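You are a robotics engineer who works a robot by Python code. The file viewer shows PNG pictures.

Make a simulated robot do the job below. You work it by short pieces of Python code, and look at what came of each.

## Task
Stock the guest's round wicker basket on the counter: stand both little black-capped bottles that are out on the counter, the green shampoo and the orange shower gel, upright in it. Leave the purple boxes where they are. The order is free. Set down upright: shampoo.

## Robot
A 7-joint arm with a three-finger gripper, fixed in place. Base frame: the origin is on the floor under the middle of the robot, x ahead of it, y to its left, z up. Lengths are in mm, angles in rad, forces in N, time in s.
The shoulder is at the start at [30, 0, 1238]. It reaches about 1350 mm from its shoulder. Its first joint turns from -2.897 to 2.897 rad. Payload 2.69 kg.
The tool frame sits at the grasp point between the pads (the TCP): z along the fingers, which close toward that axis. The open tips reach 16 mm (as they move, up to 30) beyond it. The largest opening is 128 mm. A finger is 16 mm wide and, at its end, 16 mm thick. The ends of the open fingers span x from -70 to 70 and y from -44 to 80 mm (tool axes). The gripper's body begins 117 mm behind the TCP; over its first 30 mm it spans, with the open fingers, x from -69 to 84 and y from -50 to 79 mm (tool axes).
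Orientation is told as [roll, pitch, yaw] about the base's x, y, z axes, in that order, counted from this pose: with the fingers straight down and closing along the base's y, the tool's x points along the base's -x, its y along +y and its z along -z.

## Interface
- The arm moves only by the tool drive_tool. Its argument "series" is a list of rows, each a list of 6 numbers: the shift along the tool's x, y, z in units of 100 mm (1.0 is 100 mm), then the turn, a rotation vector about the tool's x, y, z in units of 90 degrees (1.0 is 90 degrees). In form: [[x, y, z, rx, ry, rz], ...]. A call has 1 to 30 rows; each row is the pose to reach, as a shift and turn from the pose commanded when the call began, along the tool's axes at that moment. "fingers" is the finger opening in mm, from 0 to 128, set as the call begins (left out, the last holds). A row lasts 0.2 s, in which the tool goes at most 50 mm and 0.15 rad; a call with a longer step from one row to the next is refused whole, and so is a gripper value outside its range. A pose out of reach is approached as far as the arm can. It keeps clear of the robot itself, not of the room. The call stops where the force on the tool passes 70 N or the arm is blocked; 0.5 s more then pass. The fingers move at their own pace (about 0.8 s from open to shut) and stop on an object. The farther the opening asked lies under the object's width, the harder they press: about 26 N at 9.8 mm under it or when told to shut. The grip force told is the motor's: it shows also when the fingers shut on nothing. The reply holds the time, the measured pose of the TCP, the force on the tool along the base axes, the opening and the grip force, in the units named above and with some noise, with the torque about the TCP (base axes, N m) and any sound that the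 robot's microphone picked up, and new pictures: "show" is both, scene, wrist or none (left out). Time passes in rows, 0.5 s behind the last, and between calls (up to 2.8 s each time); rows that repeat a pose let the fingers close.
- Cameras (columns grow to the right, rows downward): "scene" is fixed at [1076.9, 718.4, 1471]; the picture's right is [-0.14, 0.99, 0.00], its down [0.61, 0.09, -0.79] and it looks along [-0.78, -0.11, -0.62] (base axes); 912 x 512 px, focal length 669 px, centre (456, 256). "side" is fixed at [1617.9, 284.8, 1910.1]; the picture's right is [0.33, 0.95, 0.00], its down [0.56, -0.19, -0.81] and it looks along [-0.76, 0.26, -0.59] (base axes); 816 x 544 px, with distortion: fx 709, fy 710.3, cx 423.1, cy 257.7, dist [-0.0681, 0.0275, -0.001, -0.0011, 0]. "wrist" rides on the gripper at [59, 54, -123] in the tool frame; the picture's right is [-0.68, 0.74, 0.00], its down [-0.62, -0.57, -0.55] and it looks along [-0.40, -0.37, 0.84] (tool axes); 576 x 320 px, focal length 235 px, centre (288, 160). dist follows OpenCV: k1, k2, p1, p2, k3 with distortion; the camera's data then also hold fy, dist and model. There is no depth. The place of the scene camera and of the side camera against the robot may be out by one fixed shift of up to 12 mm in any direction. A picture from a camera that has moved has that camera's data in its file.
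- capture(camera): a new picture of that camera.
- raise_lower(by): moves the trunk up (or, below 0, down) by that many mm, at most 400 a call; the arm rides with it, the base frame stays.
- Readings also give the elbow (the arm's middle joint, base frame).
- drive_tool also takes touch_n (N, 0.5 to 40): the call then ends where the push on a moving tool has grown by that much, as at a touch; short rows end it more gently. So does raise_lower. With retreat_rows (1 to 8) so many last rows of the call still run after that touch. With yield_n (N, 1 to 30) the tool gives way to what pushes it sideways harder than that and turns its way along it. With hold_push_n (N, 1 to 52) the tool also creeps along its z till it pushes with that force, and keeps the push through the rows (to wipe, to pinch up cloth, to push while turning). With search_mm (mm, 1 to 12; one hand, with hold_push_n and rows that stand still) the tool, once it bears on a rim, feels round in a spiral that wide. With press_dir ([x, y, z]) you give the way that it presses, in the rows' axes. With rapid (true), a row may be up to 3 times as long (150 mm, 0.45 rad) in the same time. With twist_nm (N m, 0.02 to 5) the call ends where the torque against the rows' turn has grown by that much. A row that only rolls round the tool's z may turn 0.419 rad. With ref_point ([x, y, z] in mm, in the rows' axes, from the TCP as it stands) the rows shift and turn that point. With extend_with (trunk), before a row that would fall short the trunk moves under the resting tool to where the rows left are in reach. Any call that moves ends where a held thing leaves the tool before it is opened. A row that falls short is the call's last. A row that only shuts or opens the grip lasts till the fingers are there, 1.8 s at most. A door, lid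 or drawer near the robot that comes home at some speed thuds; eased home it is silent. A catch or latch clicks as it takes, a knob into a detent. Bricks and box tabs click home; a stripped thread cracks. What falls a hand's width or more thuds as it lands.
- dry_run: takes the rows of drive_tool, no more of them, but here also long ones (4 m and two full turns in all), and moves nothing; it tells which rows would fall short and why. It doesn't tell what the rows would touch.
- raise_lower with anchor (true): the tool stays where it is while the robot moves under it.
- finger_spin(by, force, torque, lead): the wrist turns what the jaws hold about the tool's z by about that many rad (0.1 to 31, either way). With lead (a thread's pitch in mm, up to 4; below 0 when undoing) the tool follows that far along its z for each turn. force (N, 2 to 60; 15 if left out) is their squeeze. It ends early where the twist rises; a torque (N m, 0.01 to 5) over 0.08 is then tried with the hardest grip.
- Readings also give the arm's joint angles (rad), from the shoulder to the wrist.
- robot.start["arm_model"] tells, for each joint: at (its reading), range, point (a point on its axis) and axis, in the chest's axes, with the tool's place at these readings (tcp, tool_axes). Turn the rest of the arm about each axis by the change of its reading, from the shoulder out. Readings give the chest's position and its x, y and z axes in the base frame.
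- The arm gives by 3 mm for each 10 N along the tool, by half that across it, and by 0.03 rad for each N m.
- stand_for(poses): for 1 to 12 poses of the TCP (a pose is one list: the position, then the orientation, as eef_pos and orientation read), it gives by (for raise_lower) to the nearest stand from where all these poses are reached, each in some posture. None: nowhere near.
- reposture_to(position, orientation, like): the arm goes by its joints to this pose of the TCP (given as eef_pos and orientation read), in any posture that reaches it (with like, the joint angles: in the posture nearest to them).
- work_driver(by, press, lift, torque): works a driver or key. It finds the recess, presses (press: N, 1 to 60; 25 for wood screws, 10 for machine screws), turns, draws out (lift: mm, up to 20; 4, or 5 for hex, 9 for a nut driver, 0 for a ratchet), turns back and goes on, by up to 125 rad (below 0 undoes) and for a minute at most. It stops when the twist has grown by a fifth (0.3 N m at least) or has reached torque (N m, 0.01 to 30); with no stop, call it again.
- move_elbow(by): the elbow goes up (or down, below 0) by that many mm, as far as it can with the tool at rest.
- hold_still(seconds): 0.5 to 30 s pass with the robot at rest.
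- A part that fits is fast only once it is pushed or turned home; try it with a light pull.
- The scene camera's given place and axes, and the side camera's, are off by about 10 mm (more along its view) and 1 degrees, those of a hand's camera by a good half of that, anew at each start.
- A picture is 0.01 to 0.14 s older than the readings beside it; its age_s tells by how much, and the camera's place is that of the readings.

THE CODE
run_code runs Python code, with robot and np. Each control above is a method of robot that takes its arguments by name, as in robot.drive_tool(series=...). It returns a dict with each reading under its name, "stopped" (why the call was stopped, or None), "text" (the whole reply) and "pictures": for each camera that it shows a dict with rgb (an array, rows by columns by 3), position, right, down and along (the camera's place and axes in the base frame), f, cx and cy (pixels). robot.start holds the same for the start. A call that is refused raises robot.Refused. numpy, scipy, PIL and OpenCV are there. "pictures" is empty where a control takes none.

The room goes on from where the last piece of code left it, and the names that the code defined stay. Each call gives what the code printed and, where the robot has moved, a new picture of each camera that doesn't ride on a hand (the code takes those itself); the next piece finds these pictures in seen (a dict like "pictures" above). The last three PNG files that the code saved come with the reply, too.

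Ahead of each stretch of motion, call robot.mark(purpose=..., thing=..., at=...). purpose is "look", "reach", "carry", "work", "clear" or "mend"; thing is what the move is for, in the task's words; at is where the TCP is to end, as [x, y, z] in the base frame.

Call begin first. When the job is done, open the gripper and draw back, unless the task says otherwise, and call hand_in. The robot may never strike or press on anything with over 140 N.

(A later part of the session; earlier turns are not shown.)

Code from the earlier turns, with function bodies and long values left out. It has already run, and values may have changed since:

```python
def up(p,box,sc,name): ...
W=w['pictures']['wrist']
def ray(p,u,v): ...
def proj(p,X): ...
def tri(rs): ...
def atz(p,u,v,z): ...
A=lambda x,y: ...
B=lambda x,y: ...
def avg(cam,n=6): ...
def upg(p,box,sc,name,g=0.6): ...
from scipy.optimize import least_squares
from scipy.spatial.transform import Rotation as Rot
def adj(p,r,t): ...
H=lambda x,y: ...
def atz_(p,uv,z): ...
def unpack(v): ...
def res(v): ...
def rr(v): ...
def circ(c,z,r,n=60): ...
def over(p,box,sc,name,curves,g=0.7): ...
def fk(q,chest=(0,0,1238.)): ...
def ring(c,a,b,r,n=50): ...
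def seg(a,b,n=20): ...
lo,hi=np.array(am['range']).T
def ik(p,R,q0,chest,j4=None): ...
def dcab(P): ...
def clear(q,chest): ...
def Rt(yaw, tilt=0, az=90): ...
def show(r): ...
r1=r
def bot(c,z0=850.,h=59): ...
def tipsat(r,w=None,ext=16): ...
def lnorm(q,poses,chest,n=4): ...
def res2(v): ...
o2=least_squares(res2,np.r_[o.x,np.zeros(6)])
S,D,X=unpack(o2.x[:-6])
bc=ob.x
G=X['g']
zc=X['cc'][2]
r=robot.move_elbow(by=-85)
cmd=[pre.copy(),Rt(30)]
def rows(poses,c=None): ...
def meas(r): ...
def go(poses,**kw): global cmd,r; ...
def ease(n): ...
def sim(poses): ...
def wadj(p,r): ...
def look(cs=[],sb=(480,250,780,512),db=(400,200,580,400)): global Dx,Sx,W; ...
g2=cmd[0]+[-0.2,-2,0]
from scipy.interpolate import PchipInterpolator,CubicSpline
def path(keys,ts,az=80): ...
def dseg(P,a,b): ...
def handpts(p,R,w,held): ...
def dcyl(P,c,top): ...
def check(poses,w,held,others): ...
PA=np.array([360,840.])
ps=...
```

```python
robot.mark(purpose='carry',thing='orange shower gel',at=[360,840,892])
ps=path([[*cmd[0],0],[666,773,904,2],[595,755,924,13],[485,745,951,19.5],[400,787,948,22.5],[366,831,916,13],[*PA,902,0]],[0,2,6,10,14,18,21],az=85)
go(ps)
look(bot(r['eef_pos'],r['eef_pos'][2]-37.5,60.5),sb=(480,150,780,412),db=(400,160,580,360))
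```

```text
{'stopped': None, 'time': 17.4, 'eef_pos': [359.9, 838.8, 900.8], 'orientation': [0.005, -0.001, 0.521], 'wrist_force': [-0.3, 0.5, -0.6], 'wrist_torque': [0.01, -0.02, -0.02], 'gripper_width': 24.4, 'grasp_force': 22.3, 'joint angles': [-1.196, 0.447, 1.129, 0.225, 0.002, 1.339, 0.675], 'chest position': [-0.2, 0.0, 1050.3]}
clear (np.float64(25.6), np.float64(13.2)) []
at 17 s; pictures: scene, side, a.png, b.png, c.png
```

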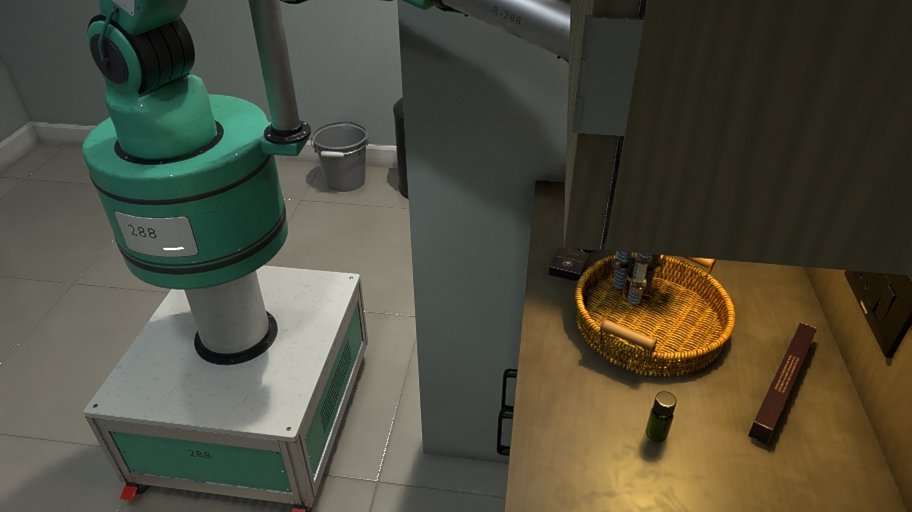

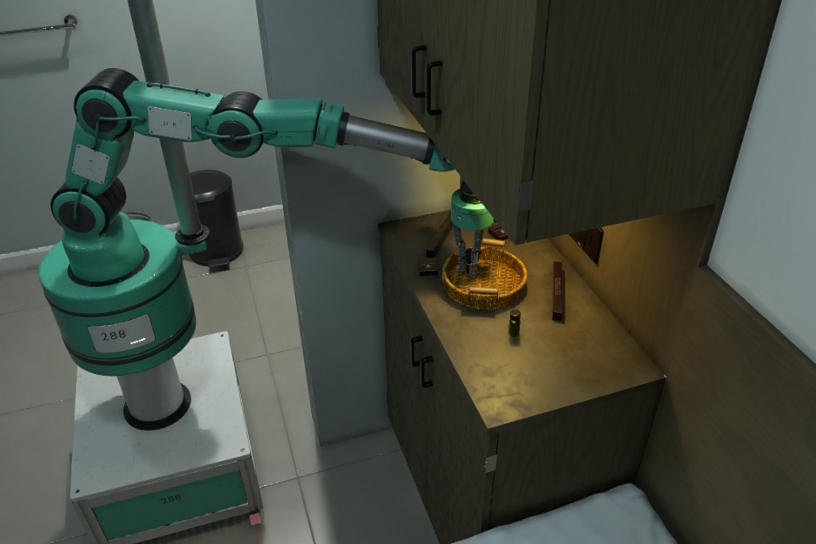

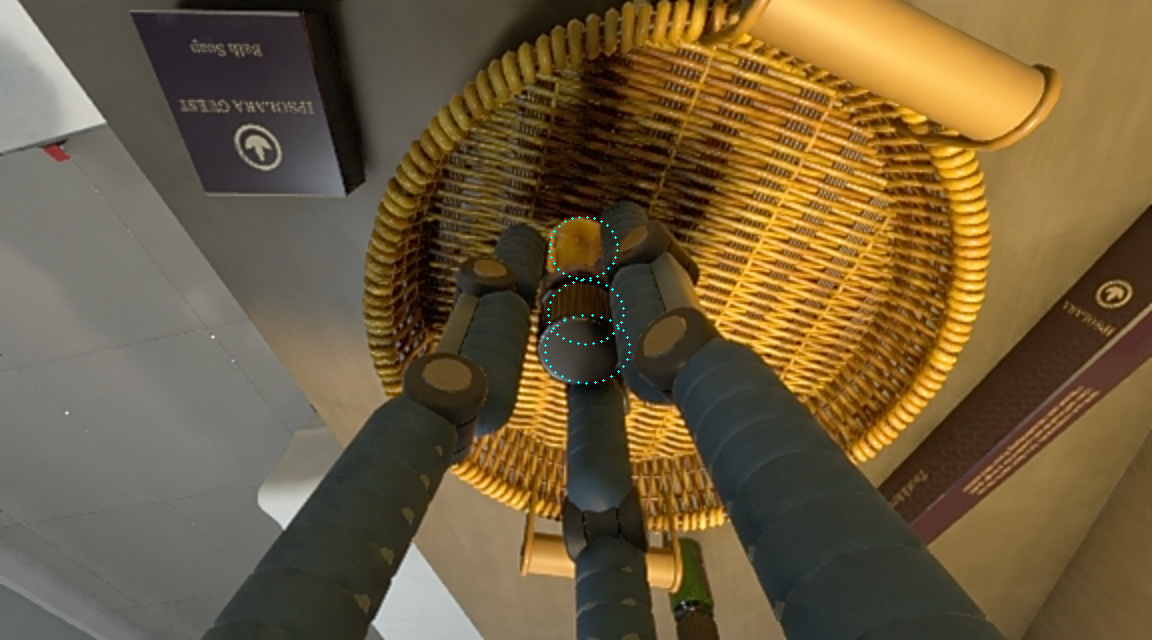

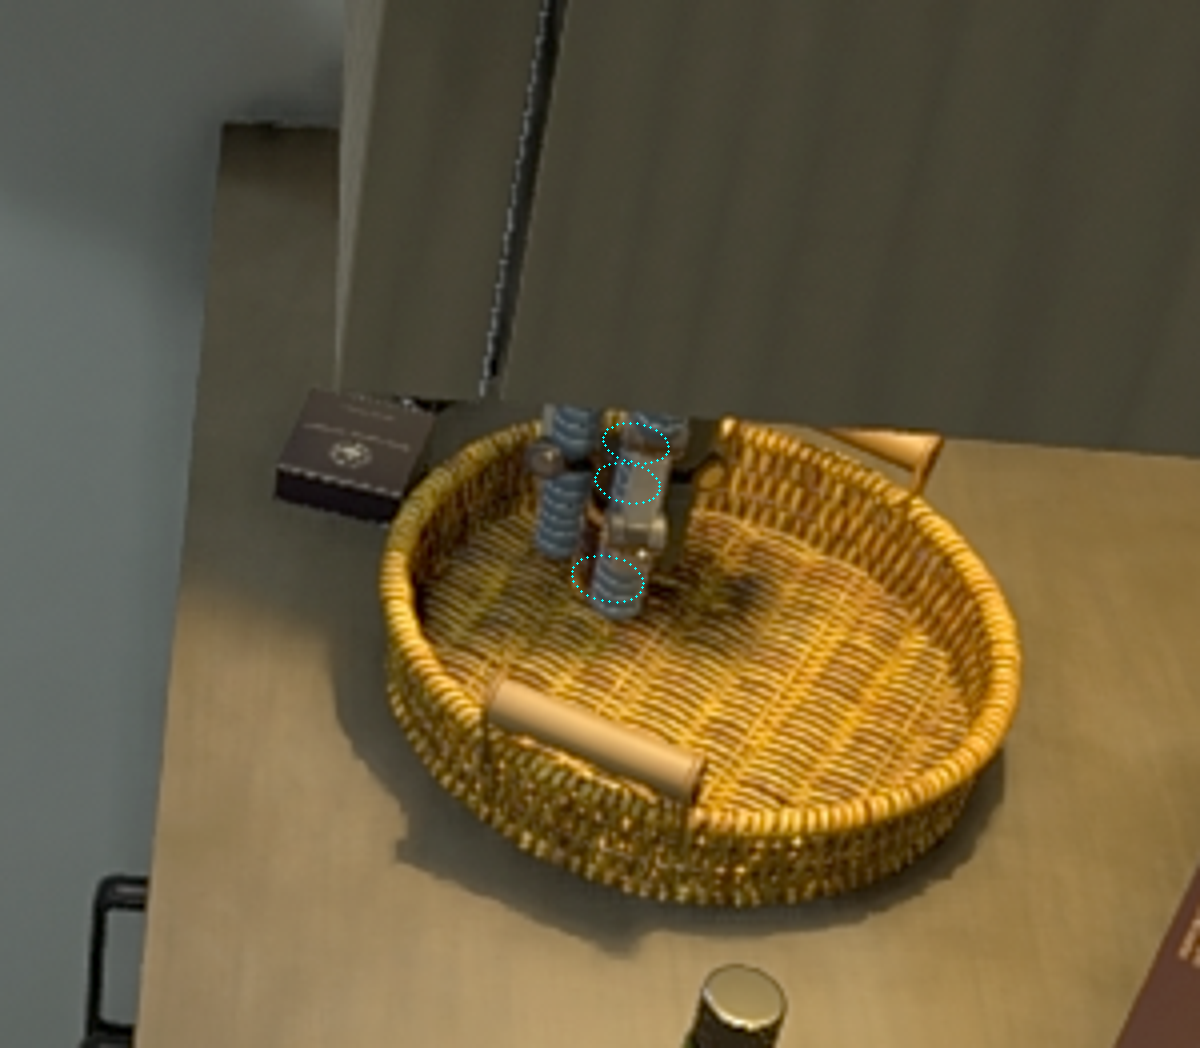

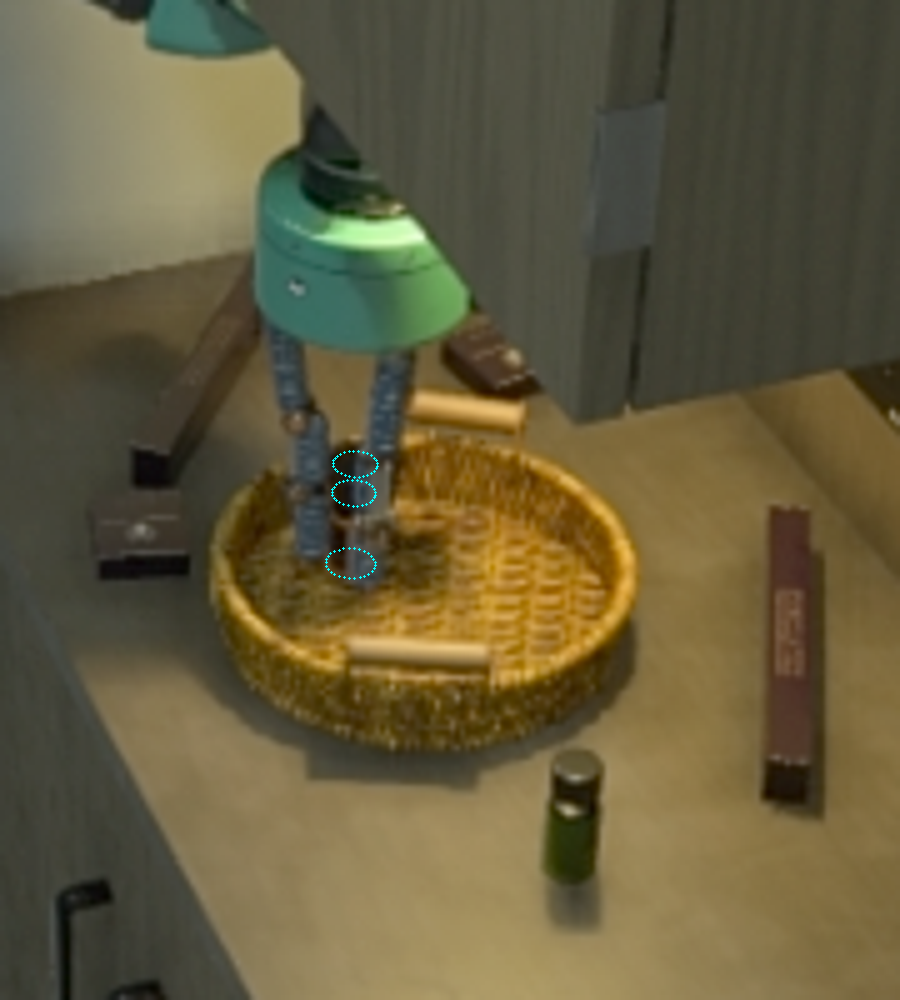

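```python
go([(np.array([*PA,z]),Rt(30)) for z in np.linspace(900,887,9)],touch_n=3)
print(r['text'])
```

```text
{'stopped': "stopped in row 7: the force on the tool changed by as much as was asked; the commanded pose now lies on the row's line, as far along as the tool got", 'time': 19.2, 'eef_pos': [359.0, 841.2, 894.8], 'orientation': [0.005, -0.001, 0.521], 'wrist_force': [-0.8, -0.8, 2.3], 'wrist_torque': [-0.03, 0.01, 0.0], 'gripper_width': 24.4, 'grasp_force': 22.6, 'joint angles': [-1.197, 0.456, 1.103, 0.262, 0.002, 1.318, 0.675], 'chest position': [-0.3, -0.1, 1050.3]}
clear (np.float64(28.8), np.float64(14.3)) []
time: 19.2
eef_pos: [359.0, 841.2, 894.8]
orientation: [0.005, -0.001, 0.521]
wrist_force: [-0.8, -0.8, 2.3]
wrist_torque: [-0.03, 0.01, 0.0]
gripper_width: 24.4
grasp_force: 22.6
joint angles: [-1.197, 0.456, 1.103, 0.262, 0.002, 1.318, 0.675]
elbow: [174.2, 370.7, 1256.6]
joints allow a turn about the tool's z of: [2.269, -3.665]
trunk travel left (down, up): [2.0, 352.0]
chest position: [-0.3, -0.1, 1050.3]
chest axes: [[1.0, 0.0, 0.0], [0.0, 1.0, -0.0001], [0.0, 0.0001, 1.0]]
stopped in row 7: the force on the tool changed by as much as was asked; the commanded pose now lies on the row's line, as far along as the tool got
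at 19 s; pictures: scene, side
```

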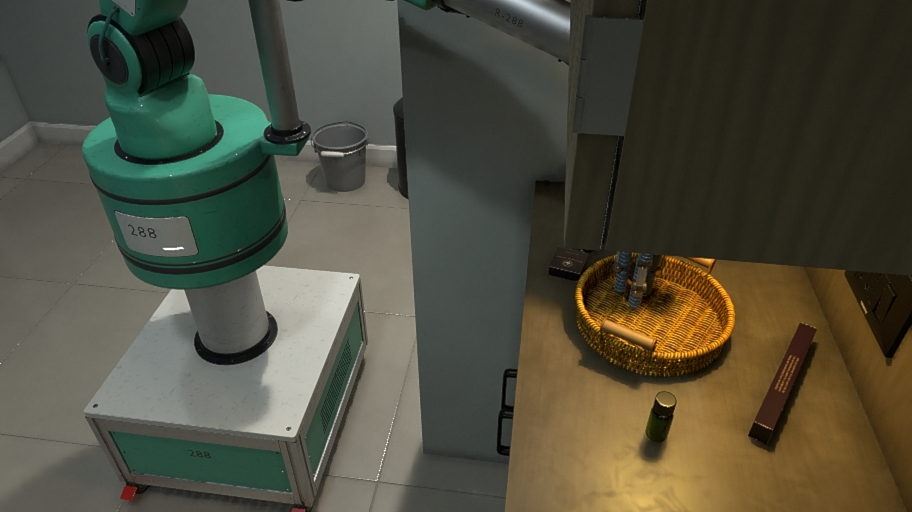

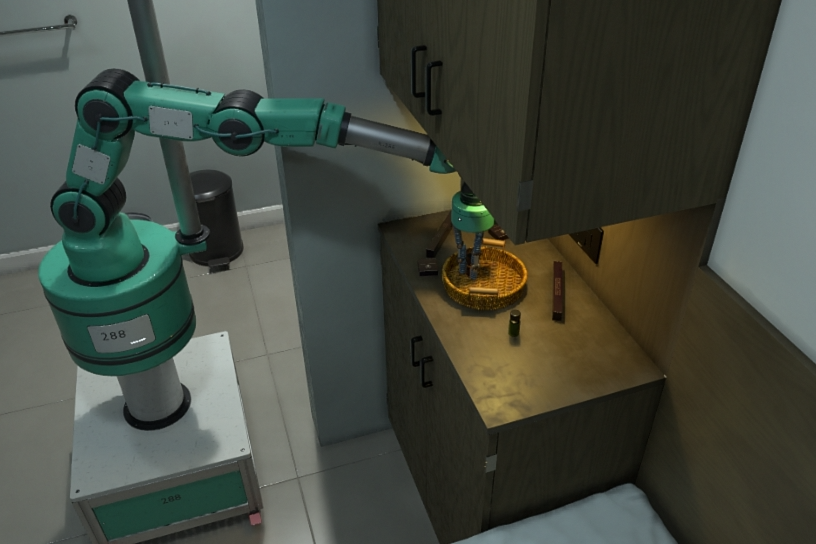

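```python
cmd=[np.array([*PA,894.3]),Rt(30)]
robot.mark(purpose='clear',thing='orange shower gel',at=[365,800,945])
go([(cmd[0],cmd[1])],fingers=54)
ln0=lnorm
def lnorm(q,poses,chest,drift=0.005):
    out=[];q=np.array(q,float)
    for pz in poses:
        t,Rr,Ps,As=fk(q,chest);J=np.vstack([np.cross(As,(t-Ps)/1000).T,As.T]);n=np.linalg.svd(J)[2][-1]
        q=ln0(np.clip(q+n/n[3]*drift,lo,hi),[pz],chest)[0];out.append(q)
    return out
look(bot(PA,857,60.5),sb=(480,150,780,412),db=(400,160,580,360))
GG=np.array([G[0]-0.3,G[1]-1.5])
ps=path([[*cmd[0],0],[358,832,914,11],[360,800,942,21],[410,770,948,22],[485,752,943,19],[538,784,912,9],[*GG,888,0]],[0,3,6,9,12,15,20],az=80)
check(ps,54,False,[(PA,918),(G,910)])
```

```text
{'stopped': None, 'time': 20.0, 'eef_pos': [359.3, 839.1, 892.1], 'orientation': [0.005, -0.001, 0.521], 'wrist_force': [0.6, -0.7, 0.5], 'wrist_torque': [-0.03, -0.01, 0.01], 'gripper_width': 54.3, 'grasp_force': 0.0, 'joint angles': [-1.197, 0.454, 1.107, 0.264, 0.002, 1.314, 0.675], 'chest position': [-0.2, 0.0, 1050.3]}
clear (np.float64(30.6), np.float64(14.6)) []
[359. 839. 900.] step 6 0.07 j [0.38 1.16 0.29 0.01 1.24] cab 27 rim 7 handle 65 low 865 [13, 159]
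[358. 836. 907.] step 7 0.06 j [0.31 1.22 0.31 0.03 1.17] cab 22 rim 8 handle 65 low 869 [11, 160]
[358. 832. 914.] step 8 0.06 j [0.23 1.28 0.34 0.05 1.1 ] cab 16 rim 8 handle 64 low 873 [9, 161]
[358. 824. 924.] step 13 0.07 j [0.14 1.35 0.37 0.07 1.02] cab 18 rim 6 handle 63 low 879 [5, 162]
[359. 812. 935.] step 16 0.07 j [0.04 1.42 0.42 0.09 0.94] cab 20 rim 3 handle 62 low 887 [0, 164]
[360. 800. 942.] step 14 0.04 j [-0.03  1.47  0.45  0.11  0.9 ] cab 22 rim 4 handle 60 low 895 [0, 167]
[369. 789. 945.] step 14 0.01 j [-0.06  1.48  0.47  0.12  0.89] cab 22 rim 9 handle 50 low 900 [5, 162]
[388. 779. 947.] step 22 0.01 j [-0.07  1.48  0.48  0.14  0.89] cab 24 rim 13 handle 33 low 903 [10, 148]
[410. 770. 948.] step 23 0.00 j [-0.06  1.48  0.48  0.15  0.89] cab 28 rim 17 handle 19 low 904 [18, 133]
[434. 762. 947.] step 25 0.01 j [-0.04  1.46  0.47  0.16  0.91] cab 30 rim 20 handle 17 low 905 [36, 118]
[461. 755. 946.] step 28 0.02 j [0.   1.43 0.45 0.16 0.93] cab 31 rim 25 handle 20 low 903 [60, 102]
[485. 752. 943.] step 25 0.03 j [0.06 1.38 0.43 0.16 0.97] cab 29 rim 31 handle 13 low 901 [85, 91]
[505. 758. 935.] step 23 0.05 j [0.16 1.31 0.4  0.13 1.02] cab 24 rim 25 handle 7 low 895 [105, 77]
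[524. 770. 922.] step 26 0.07 j [0.3  1.2  0.34 0.1  1.1 ] cab 26 rim 20 handle 9 low 884 [118, 60]
[538. 784. 912.] step 22 0.06 j [0.42 1.1  0.3  0.07 1.18] cab 27 rim 20 handle 19 low 876 [130, 46]
[549. 796. 905.] step 18 0.04 j [0.53 1.01 0.26 0.05 1.24] cab 27 rim 27 handle 22 low 871 [140, 32]
[560. 809. 899.] step 18 0.04 j [0.63 0.91 0.23 0.03 1.3 ] cab 34 rim 34 handle 26 low 866 [150, 17]
[569. 823. 894.] step 17 0.03 j [0.74 0.8  0.2  0.02 1.36] cab 42 rim 39 handle 32 low 862 [160, 7]
[575. 838. 890.] step 16 0.03 j [0.85 0.69 0.16 0.01 1.42] cab 48 rim 45 handle 41 low 860 [169, 4]
[579. 853. 888.] step 16 0.02 j [0.97 0.56 0.14 0.   1.47] cab 54 rim 51 handle 50 low 858 [176, 7]
at 20 s; pictures: scene, side, a.png, b.png, c.png
```

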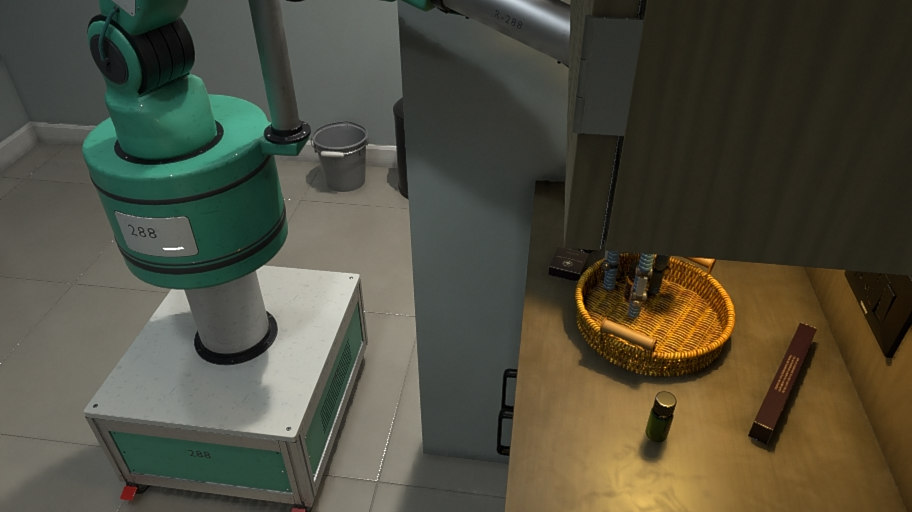

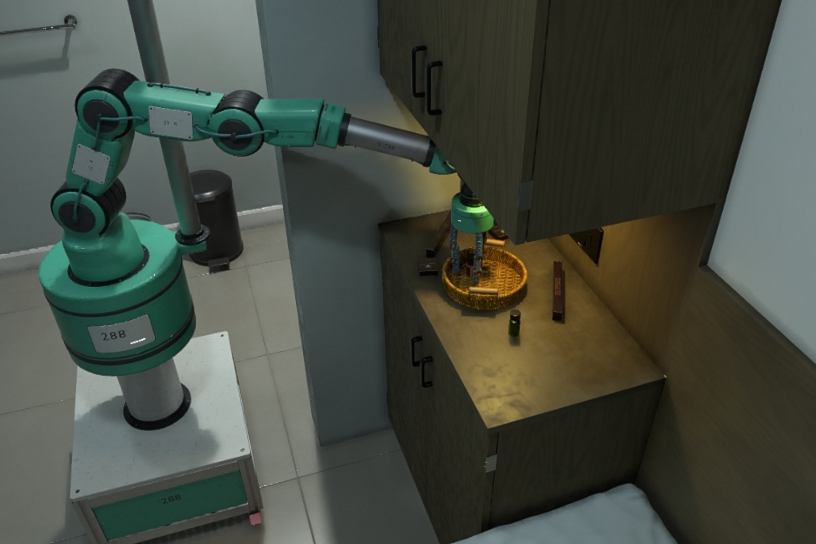

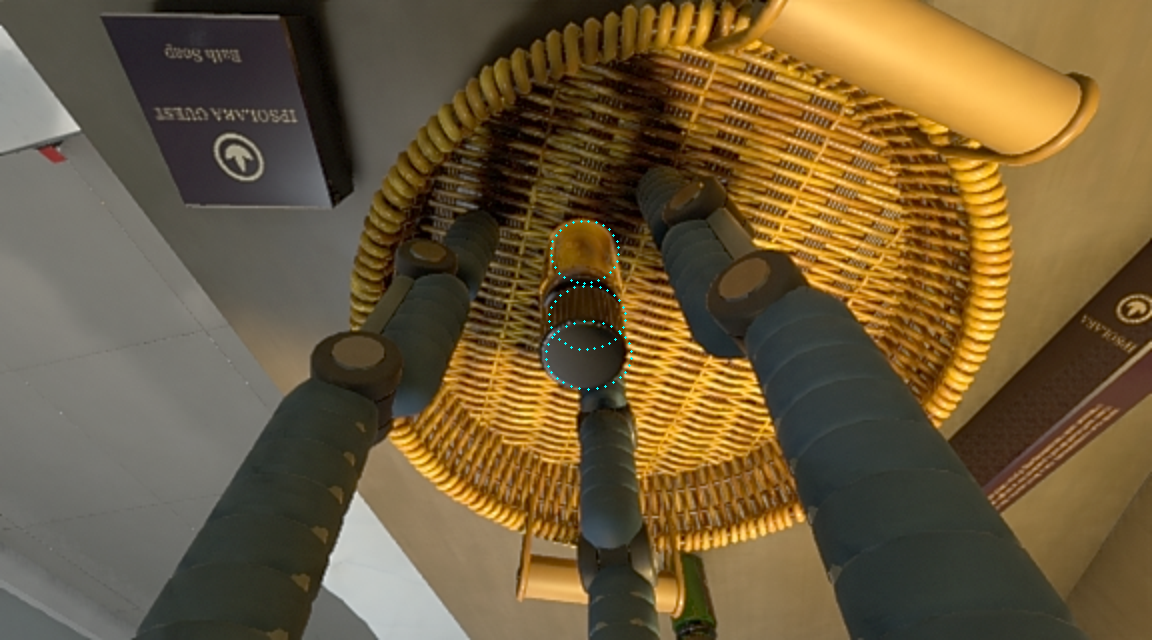

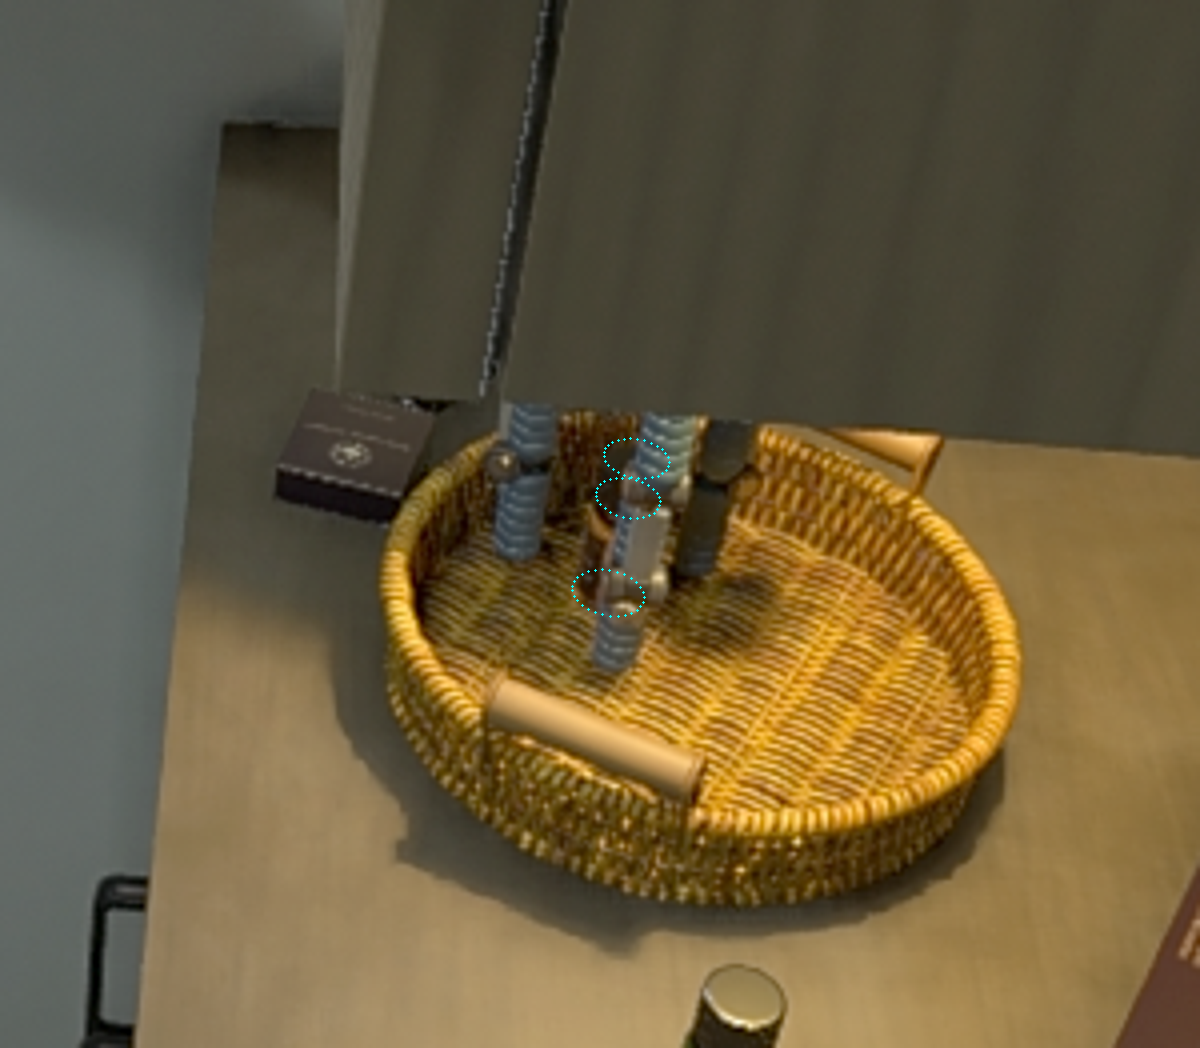

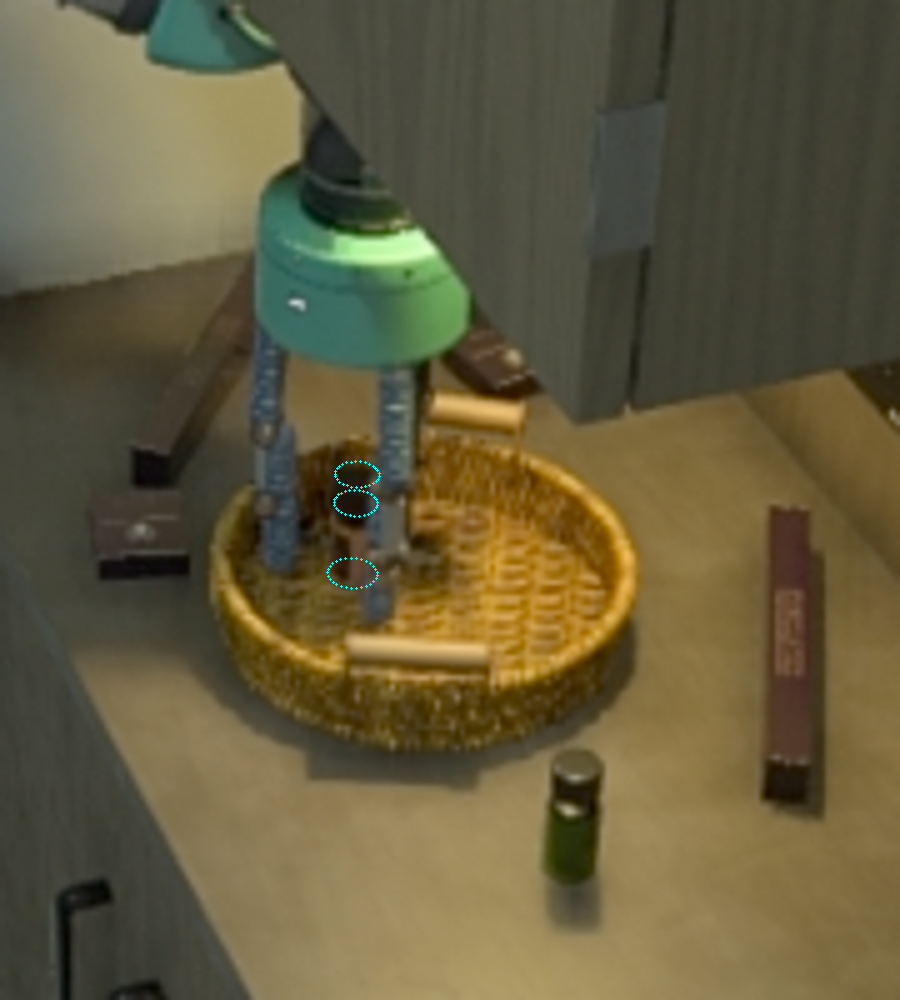

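```python
cmd=[np.array([359.6,839.8,893.]),Rt(30)]
PAm=atz(W,583/2,355/2,917)[:2];print(PAm)
def Rv(k):return Rot.from_rotvec(np.radians([k[3],k[4],0])).as_matrix()@Rt(30+k[5])
def handc(w,held):
    C=[];Rr=[]
    for a in np.radians([90,210,330]):
        e=np.array([np.cos(a),np.sin(a)])
        for z in (24,16,8):C.append([*(e*(w/2+8)),z]);Rr.append(9 if z==24 else 8)
        for z in (-3,-15,-27,-39):C.append([*(e*(w/2+11)),z]);Rr.append(11.5)
    if held:
        for a in np.radians(np.arange(0,360,60)):C.append([8*np.cos(a),8*np.sin(a),35]);Rr.append(4.5)
    return np.array(C),np.array(Rr)
def cabfast(p,R,j4):
    w=p-280*R[:,2];az=np.arctan2(w[1],w[0]-30);rr_=np.hypot(w[0]-30,w[1]);dz=w[2]-1050.5
    b=j4-0.251;L2=279.2;L3=510.6;L1=275.6
    Lc=np.sqrt(L2**2+L3**2+2*L2*L3*np.cos(b));d=np.hypot(rr_,dz)
    sl=np.arccos(np.clip((d*d+Lc*Lc-L1*L1)/(2*d*Lc),-1,1))-np.arctan2(dz,rr_)+np.arcsin(L2*np.sin(b)/Lc)+np.radians(5.1)
    fd=np.array([-np.cos(az)*np.cos(sl),-np.sin(az)*np.cos(sl),np.sin(sl)]);ax=np.cross(fd,R[:,2]);ax/=np.linalg.norm(ax);nu=np.cross(ax,fd)
    return dcab(w+LOC@np.array([fd,ax,nu])).min()
E=np.eye(3);Z=np.zeros(3)
LOC=np.vstack([ring(E[1]*k,E[0],E[2],43,30) for k in(-40,40)]+[ring(E[0]*k,E[1],E[2],35,17) for k in range(100,260,10)]+[seg(np.array([40,39*a,39*b]),np.array([102,39*a,39*b]),8) for a in(-1,1) for b in(-1,1)])
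def optimise(keys,ts,w,held,others,M=dict(cab=25,rim=18,hd=20,ob=15),j4s=None):
    keys=np.array(keys,float);T=np.arange(0,ts[-1]+.01,.5);C,Rr=handc(w,held)
    def K(v):
        k=keys.copy();k[1:-1]=v.reshape(-1,6);return CubicSpline(ts,k,bc_type='clamped')
    def poses(v):return [(k[:3],Rv(k)) for k in K(v)(np.arange(1,ts[-1]+1))]
    def f(v):
        k=K(v)(T);out=[]
        for kk,j in zip(k,j4):
            R=Rv(kk);Pp=C@R.T+kk[:3];rad=np.hypot(*(Pp[:,:2]-bc[:2]).T)
            e=[M['cab']-cabfast(kk[:3],R,j),M['rim']-(np.hypot(rad-bc[3],np.maximum(Pp[:,2]-bc[2],0))-5-Rr).min(),M['hd']-(dseg(Pp,X['nhL'],X['nhR'])-7-Rr).min()]
            for c,top in others:
                a=np.hypot(*(Pp[:,:2]-c[:2]).T)-12;b=Pp[:,2]-top
                e.append(1.5*(M['ob']-(np.where((a>0)&(b>0),np.hypot(a,b),np.maximum(a,b))-Rr).min()))
            out+=list(np.maximum(e,0))
        ks=k*[1,1,1,3,4,3]
        return np.r_[out,np.diff(ks,2,axis=0).ravel()*1.5,np.diff(ks,1,axis=0).ravel()*.25]
    v=keys[1:-1].ravel()
    for it in range(2):
        qs=lnorm(r['joint angles'],poses(v),np.array(r['chest position']));j4=np.interp(T,np.arange(ts[-1]+1),[r['joint angles'][3]]+[q[3] for q in qs])
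        v=least_squares(f,v,max_nfev=25).x
    print(v.reshape(-1,6).round(1));return poses(v)
ps=optimise([[*cmd[0],0,0,0],[359,840,908,10,0,0],[357,830,942,26,0,0],[385,800,962,28,0,0],[450,765,958,24,0,0],[520,760,932,15,0,0],[558,815,898,4,0,0],[*GG,888,0,0,0]],[0,3,6,9,12,15,18,22],54,False,[(PAm,918),(GG,910)])
check(ps,54,False,[(PAm,918),(GG,910)])
print(robot.dry_run(series=rows(ps))['text'])
```

```text
[359.7 838.8]
[[ 3.603e+02  8.357e+02  9.123e+02  1.270e+01 -3.000e-01  1.800e+00]
 [ 3.595e+02  8.246e+02  9.422e+02  2.610e+01 -8.000e-01  8.000e-01]
 [ 3.854e+02  8.002e+02  9.613e+02  2.860e+01 -2.000e-01 -1.000e-01]
 [ 4.510e+02  7.646e+02  9.595e+02  2.510e+01  3.000e-01 -7.000e-01]
 [ 5.211e+02  7.608e+02  9.350e+02  1.710e+01 -2.000e-01 -1.000e+00]
 [ 5.583e+02  8.130e+02  8.984e+02  5.300e+00 -1.600e+00  1.000e+00]]
[360. 839. 896.] step 3 0.04 j [0.42 1.13 0.28 0.01 1.28] cab 28 rim 6 handle 65 low 863 [14, 158]
[360. 838. 903.] step 7 0.08 j [0.34 1.2  0.3  0.05 1.19] cab 24 rim 7 handle 64 low 866 [12, 158]
[360. 836. 912.] step 10 0.10 j [0.23 1.29 0.34 0.09 1.08] cab 20 rim 9 handle 64 low 870 [11, 158]
[359. 833. 923.] step 11 0.10 j [0.14 1.37 0.37 0.14 0.98] cab 23 rim 13 handle 64 low 877 [11, 159]
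[358. 829. 933.] step 11 0.08 j [0.05 1.43 0.4  0.19 0.9 ] cab 26 rim 13 handle 66 low 884 [11, 161]
[359. 825. 942.] step 11 0.06 j [-0.01  1.48  0.42  0.23  0.84] cab 28 rim 15 handle 68 low 893 [13, 163]
[364. 818. 950.] step 11 0.03 j [-0.05  1.5   0.44  0.27  0.82] cab 26 rim 18 handle 67 low 901 [14, 162]
[372. 810. 957.] step 13 0.01 j [-0.07  1.51  0.45  0.29  0.82] cab 25 rim 23 handle 59 low 908 [18, 156]
[385. 800. 961.] step 17 0.01 j [-0.08  1.51  0.46  0.3   0.83] cab 26 rim 26 handle 47 low 914 [25, 146]
[404. 788. 963.] step 22 0.01 j [-0.08  1.5   0.46  0.31  0.86] cab 29 rim 28 handle 32 low 917 [29, 132]
[426. 776. 963.] step 26 0.02 j [-0.06  1.48  0.46  0.31  0.88] cab 33 rim 28 handle 24 low 919 [37, 118]
[451. 765. 960.] step 27 0.03 j [-0.02  1.45  0.45  0.3   0.92] cab 36 rim 30 handle 24 low 916 [53, 104]
[476. 757. 954.] step 27 0.04 j [0.03 1.4  0.43 0.28 0.96] cab 35 rim 34 handle 26 low 911 [75, 91]
[500. 755. 946.] step 25 0.05 j [0.11 1.35 0.41 0.25 1.  ] cab 31 rim 37 handle 18 low 904 [98, 79]
[521. 761. 935.] step 24 0.06 j [0.21 1.27 0.37 0.2  1.05] cab 24 rim 32 handle 17 low 895 [118, 67]
[537. 775. 922.] step 25 0.07 j [0.33 1.17 0.33 0.13 1.12] cab 27 rim 29 handle 20 low 884 [132, 52]
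[549. 793. 909.] step 26 0.08 j [0.48 1.06 0.28 0.07 1.19] cab 28 rim 29 handle 26 low 873 [141, 34]
[558. 813. 898.] step 24 0.07 j [0.62 0.93 0.23 0.03 1.27] cab 35 rim 34 handle 25 low 865 [149, 18]
[566. 830. 892.] step 20 0.05 j [0.75 0.8  0.19 0.   1.35] cab 45 rim 36 handle 29 low 860 [158, 10]
[573. 842. 889.] step 15 0.03 j [ 0.86  0.68  0.16 -0.    1.41] cab 49 rim 42 handle 40 low 858 [167, 10]
[578. 850. 888.] step 9 0.02 j [ 0.94  0.6   0.14 -0.    1.46] cab 52 rim 49 handle 49 low 858 [174, 11]
[579. 853. 888.] step 3 0.01 j [0.97 0.56 0.14 0.   1.47] cab 53 rim 53 handle 55 low 858 [177, 13]
every row is in reach
at 20 s; pictures: scene, side
```

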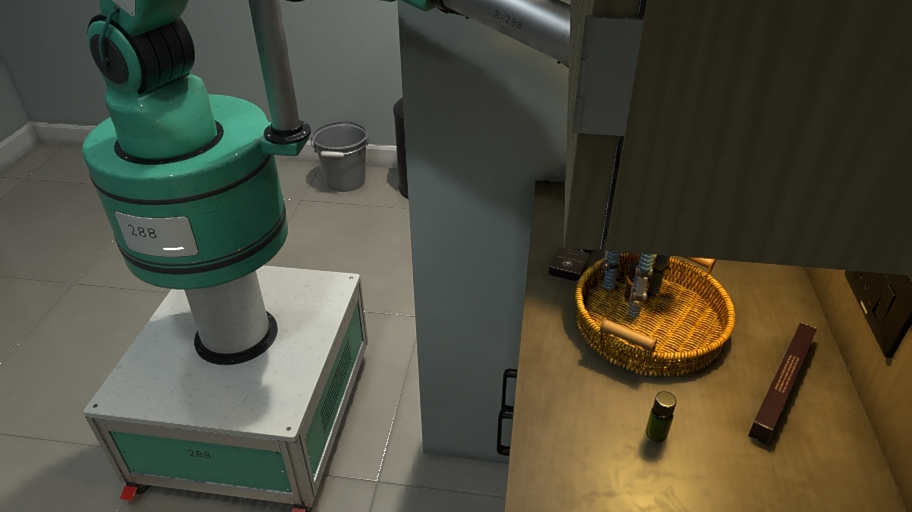

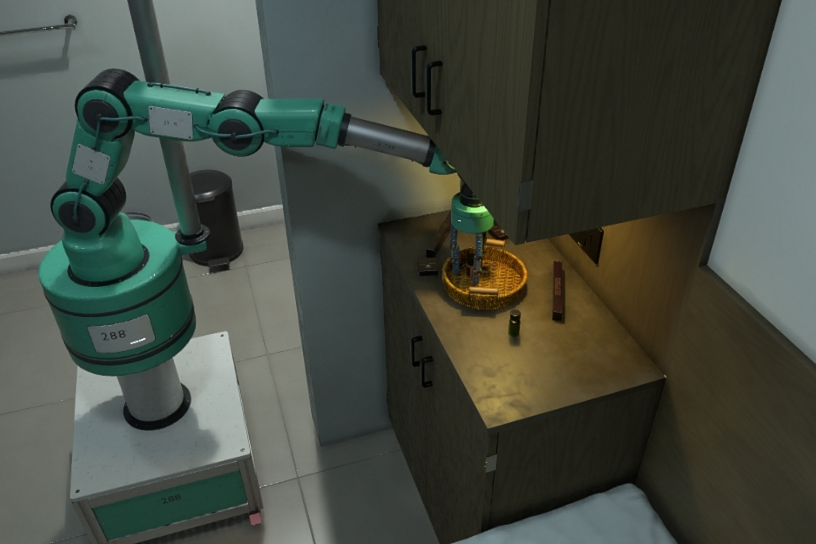

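```python
from scipy.spatial.transform import Slerp
def retime(poses,tt,c=None):
    al=[tuple(c or cmd)]+list(poses);i=np.arange(len(al))
    fp=CubicSpline(i,[a[0] for a in al]);fr=Slerp(i,Rot.from_matrix([a[1] for a in al]))
    return [(fp(t),fr(t).as_matrix()) for t in tt]
p1=retime(ps,[1,1.7,2.3,2.9,3.5,4.1,4.8,5.6,6.5,7.5,8.4,9]);p2=retime(ps,list(range(10,23)))
robot.mark(purpose='clear',thing='orange shower gel',at=p1[-1][0].round().tolist())
go(p1)
err=np.array(r['eef_pos'])-cmd[0];print(err)
if not r['stopped'] and np.linalg.norm(err)<4 and r['joint angles'][3]<0.52:
    robot.mark(purpose='reach',thing='green shampoo',at=p2[-1][0].round().tolist())
    go(p2,fingers=60)
look(bot(r['eef_pos'],zc,60.5))
```

```text
{'stopped': None, 'time': 22.8, 'eef_pos': [386.1, 800.4, 959.8], 'orientation': [0.437, -0.247, 0.467], 'wrist_force': [-0.5, -0.7, -0.5], 'wrist_torque': [-0.04, 0.03, 0.01], 'gripper_width': 54.3, 'grasp_force': 0.0, 'joint angles': [-1.082, -0.086, 1.538, 0.419, 0.298, 0.841, 0.41], 'chest position': [-0.3, 0.0, 1050.3]}
clear (np.float64(27.1), np.float64(17.2)) []
[ 0.67219253  0.23435505 -1.54005466]
{'stopped': None, 'time': 25.9, 'eef_pos': [580.0, 854.2, 885.7], 'orientation': [-0.004, 0.0, 0.527], 'wrist_force': [0.0, 0.7, -0.7], 'wrist_torque': [0.01, -0.02, 0.02], 'gripper_width': 60.5, 'grasp_force': 0.1, 'joint angles': [-1.0, 0.969, 0.572, 0.126, -0.003, 1.477, 0.473], 'chest position': [-0.1, 0.1, 1050.3]}
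clear (np.float64(55.8), np.float64(5.5)) []
at 26 s; pictures: scene, side, a.png, b.png, c.png
```

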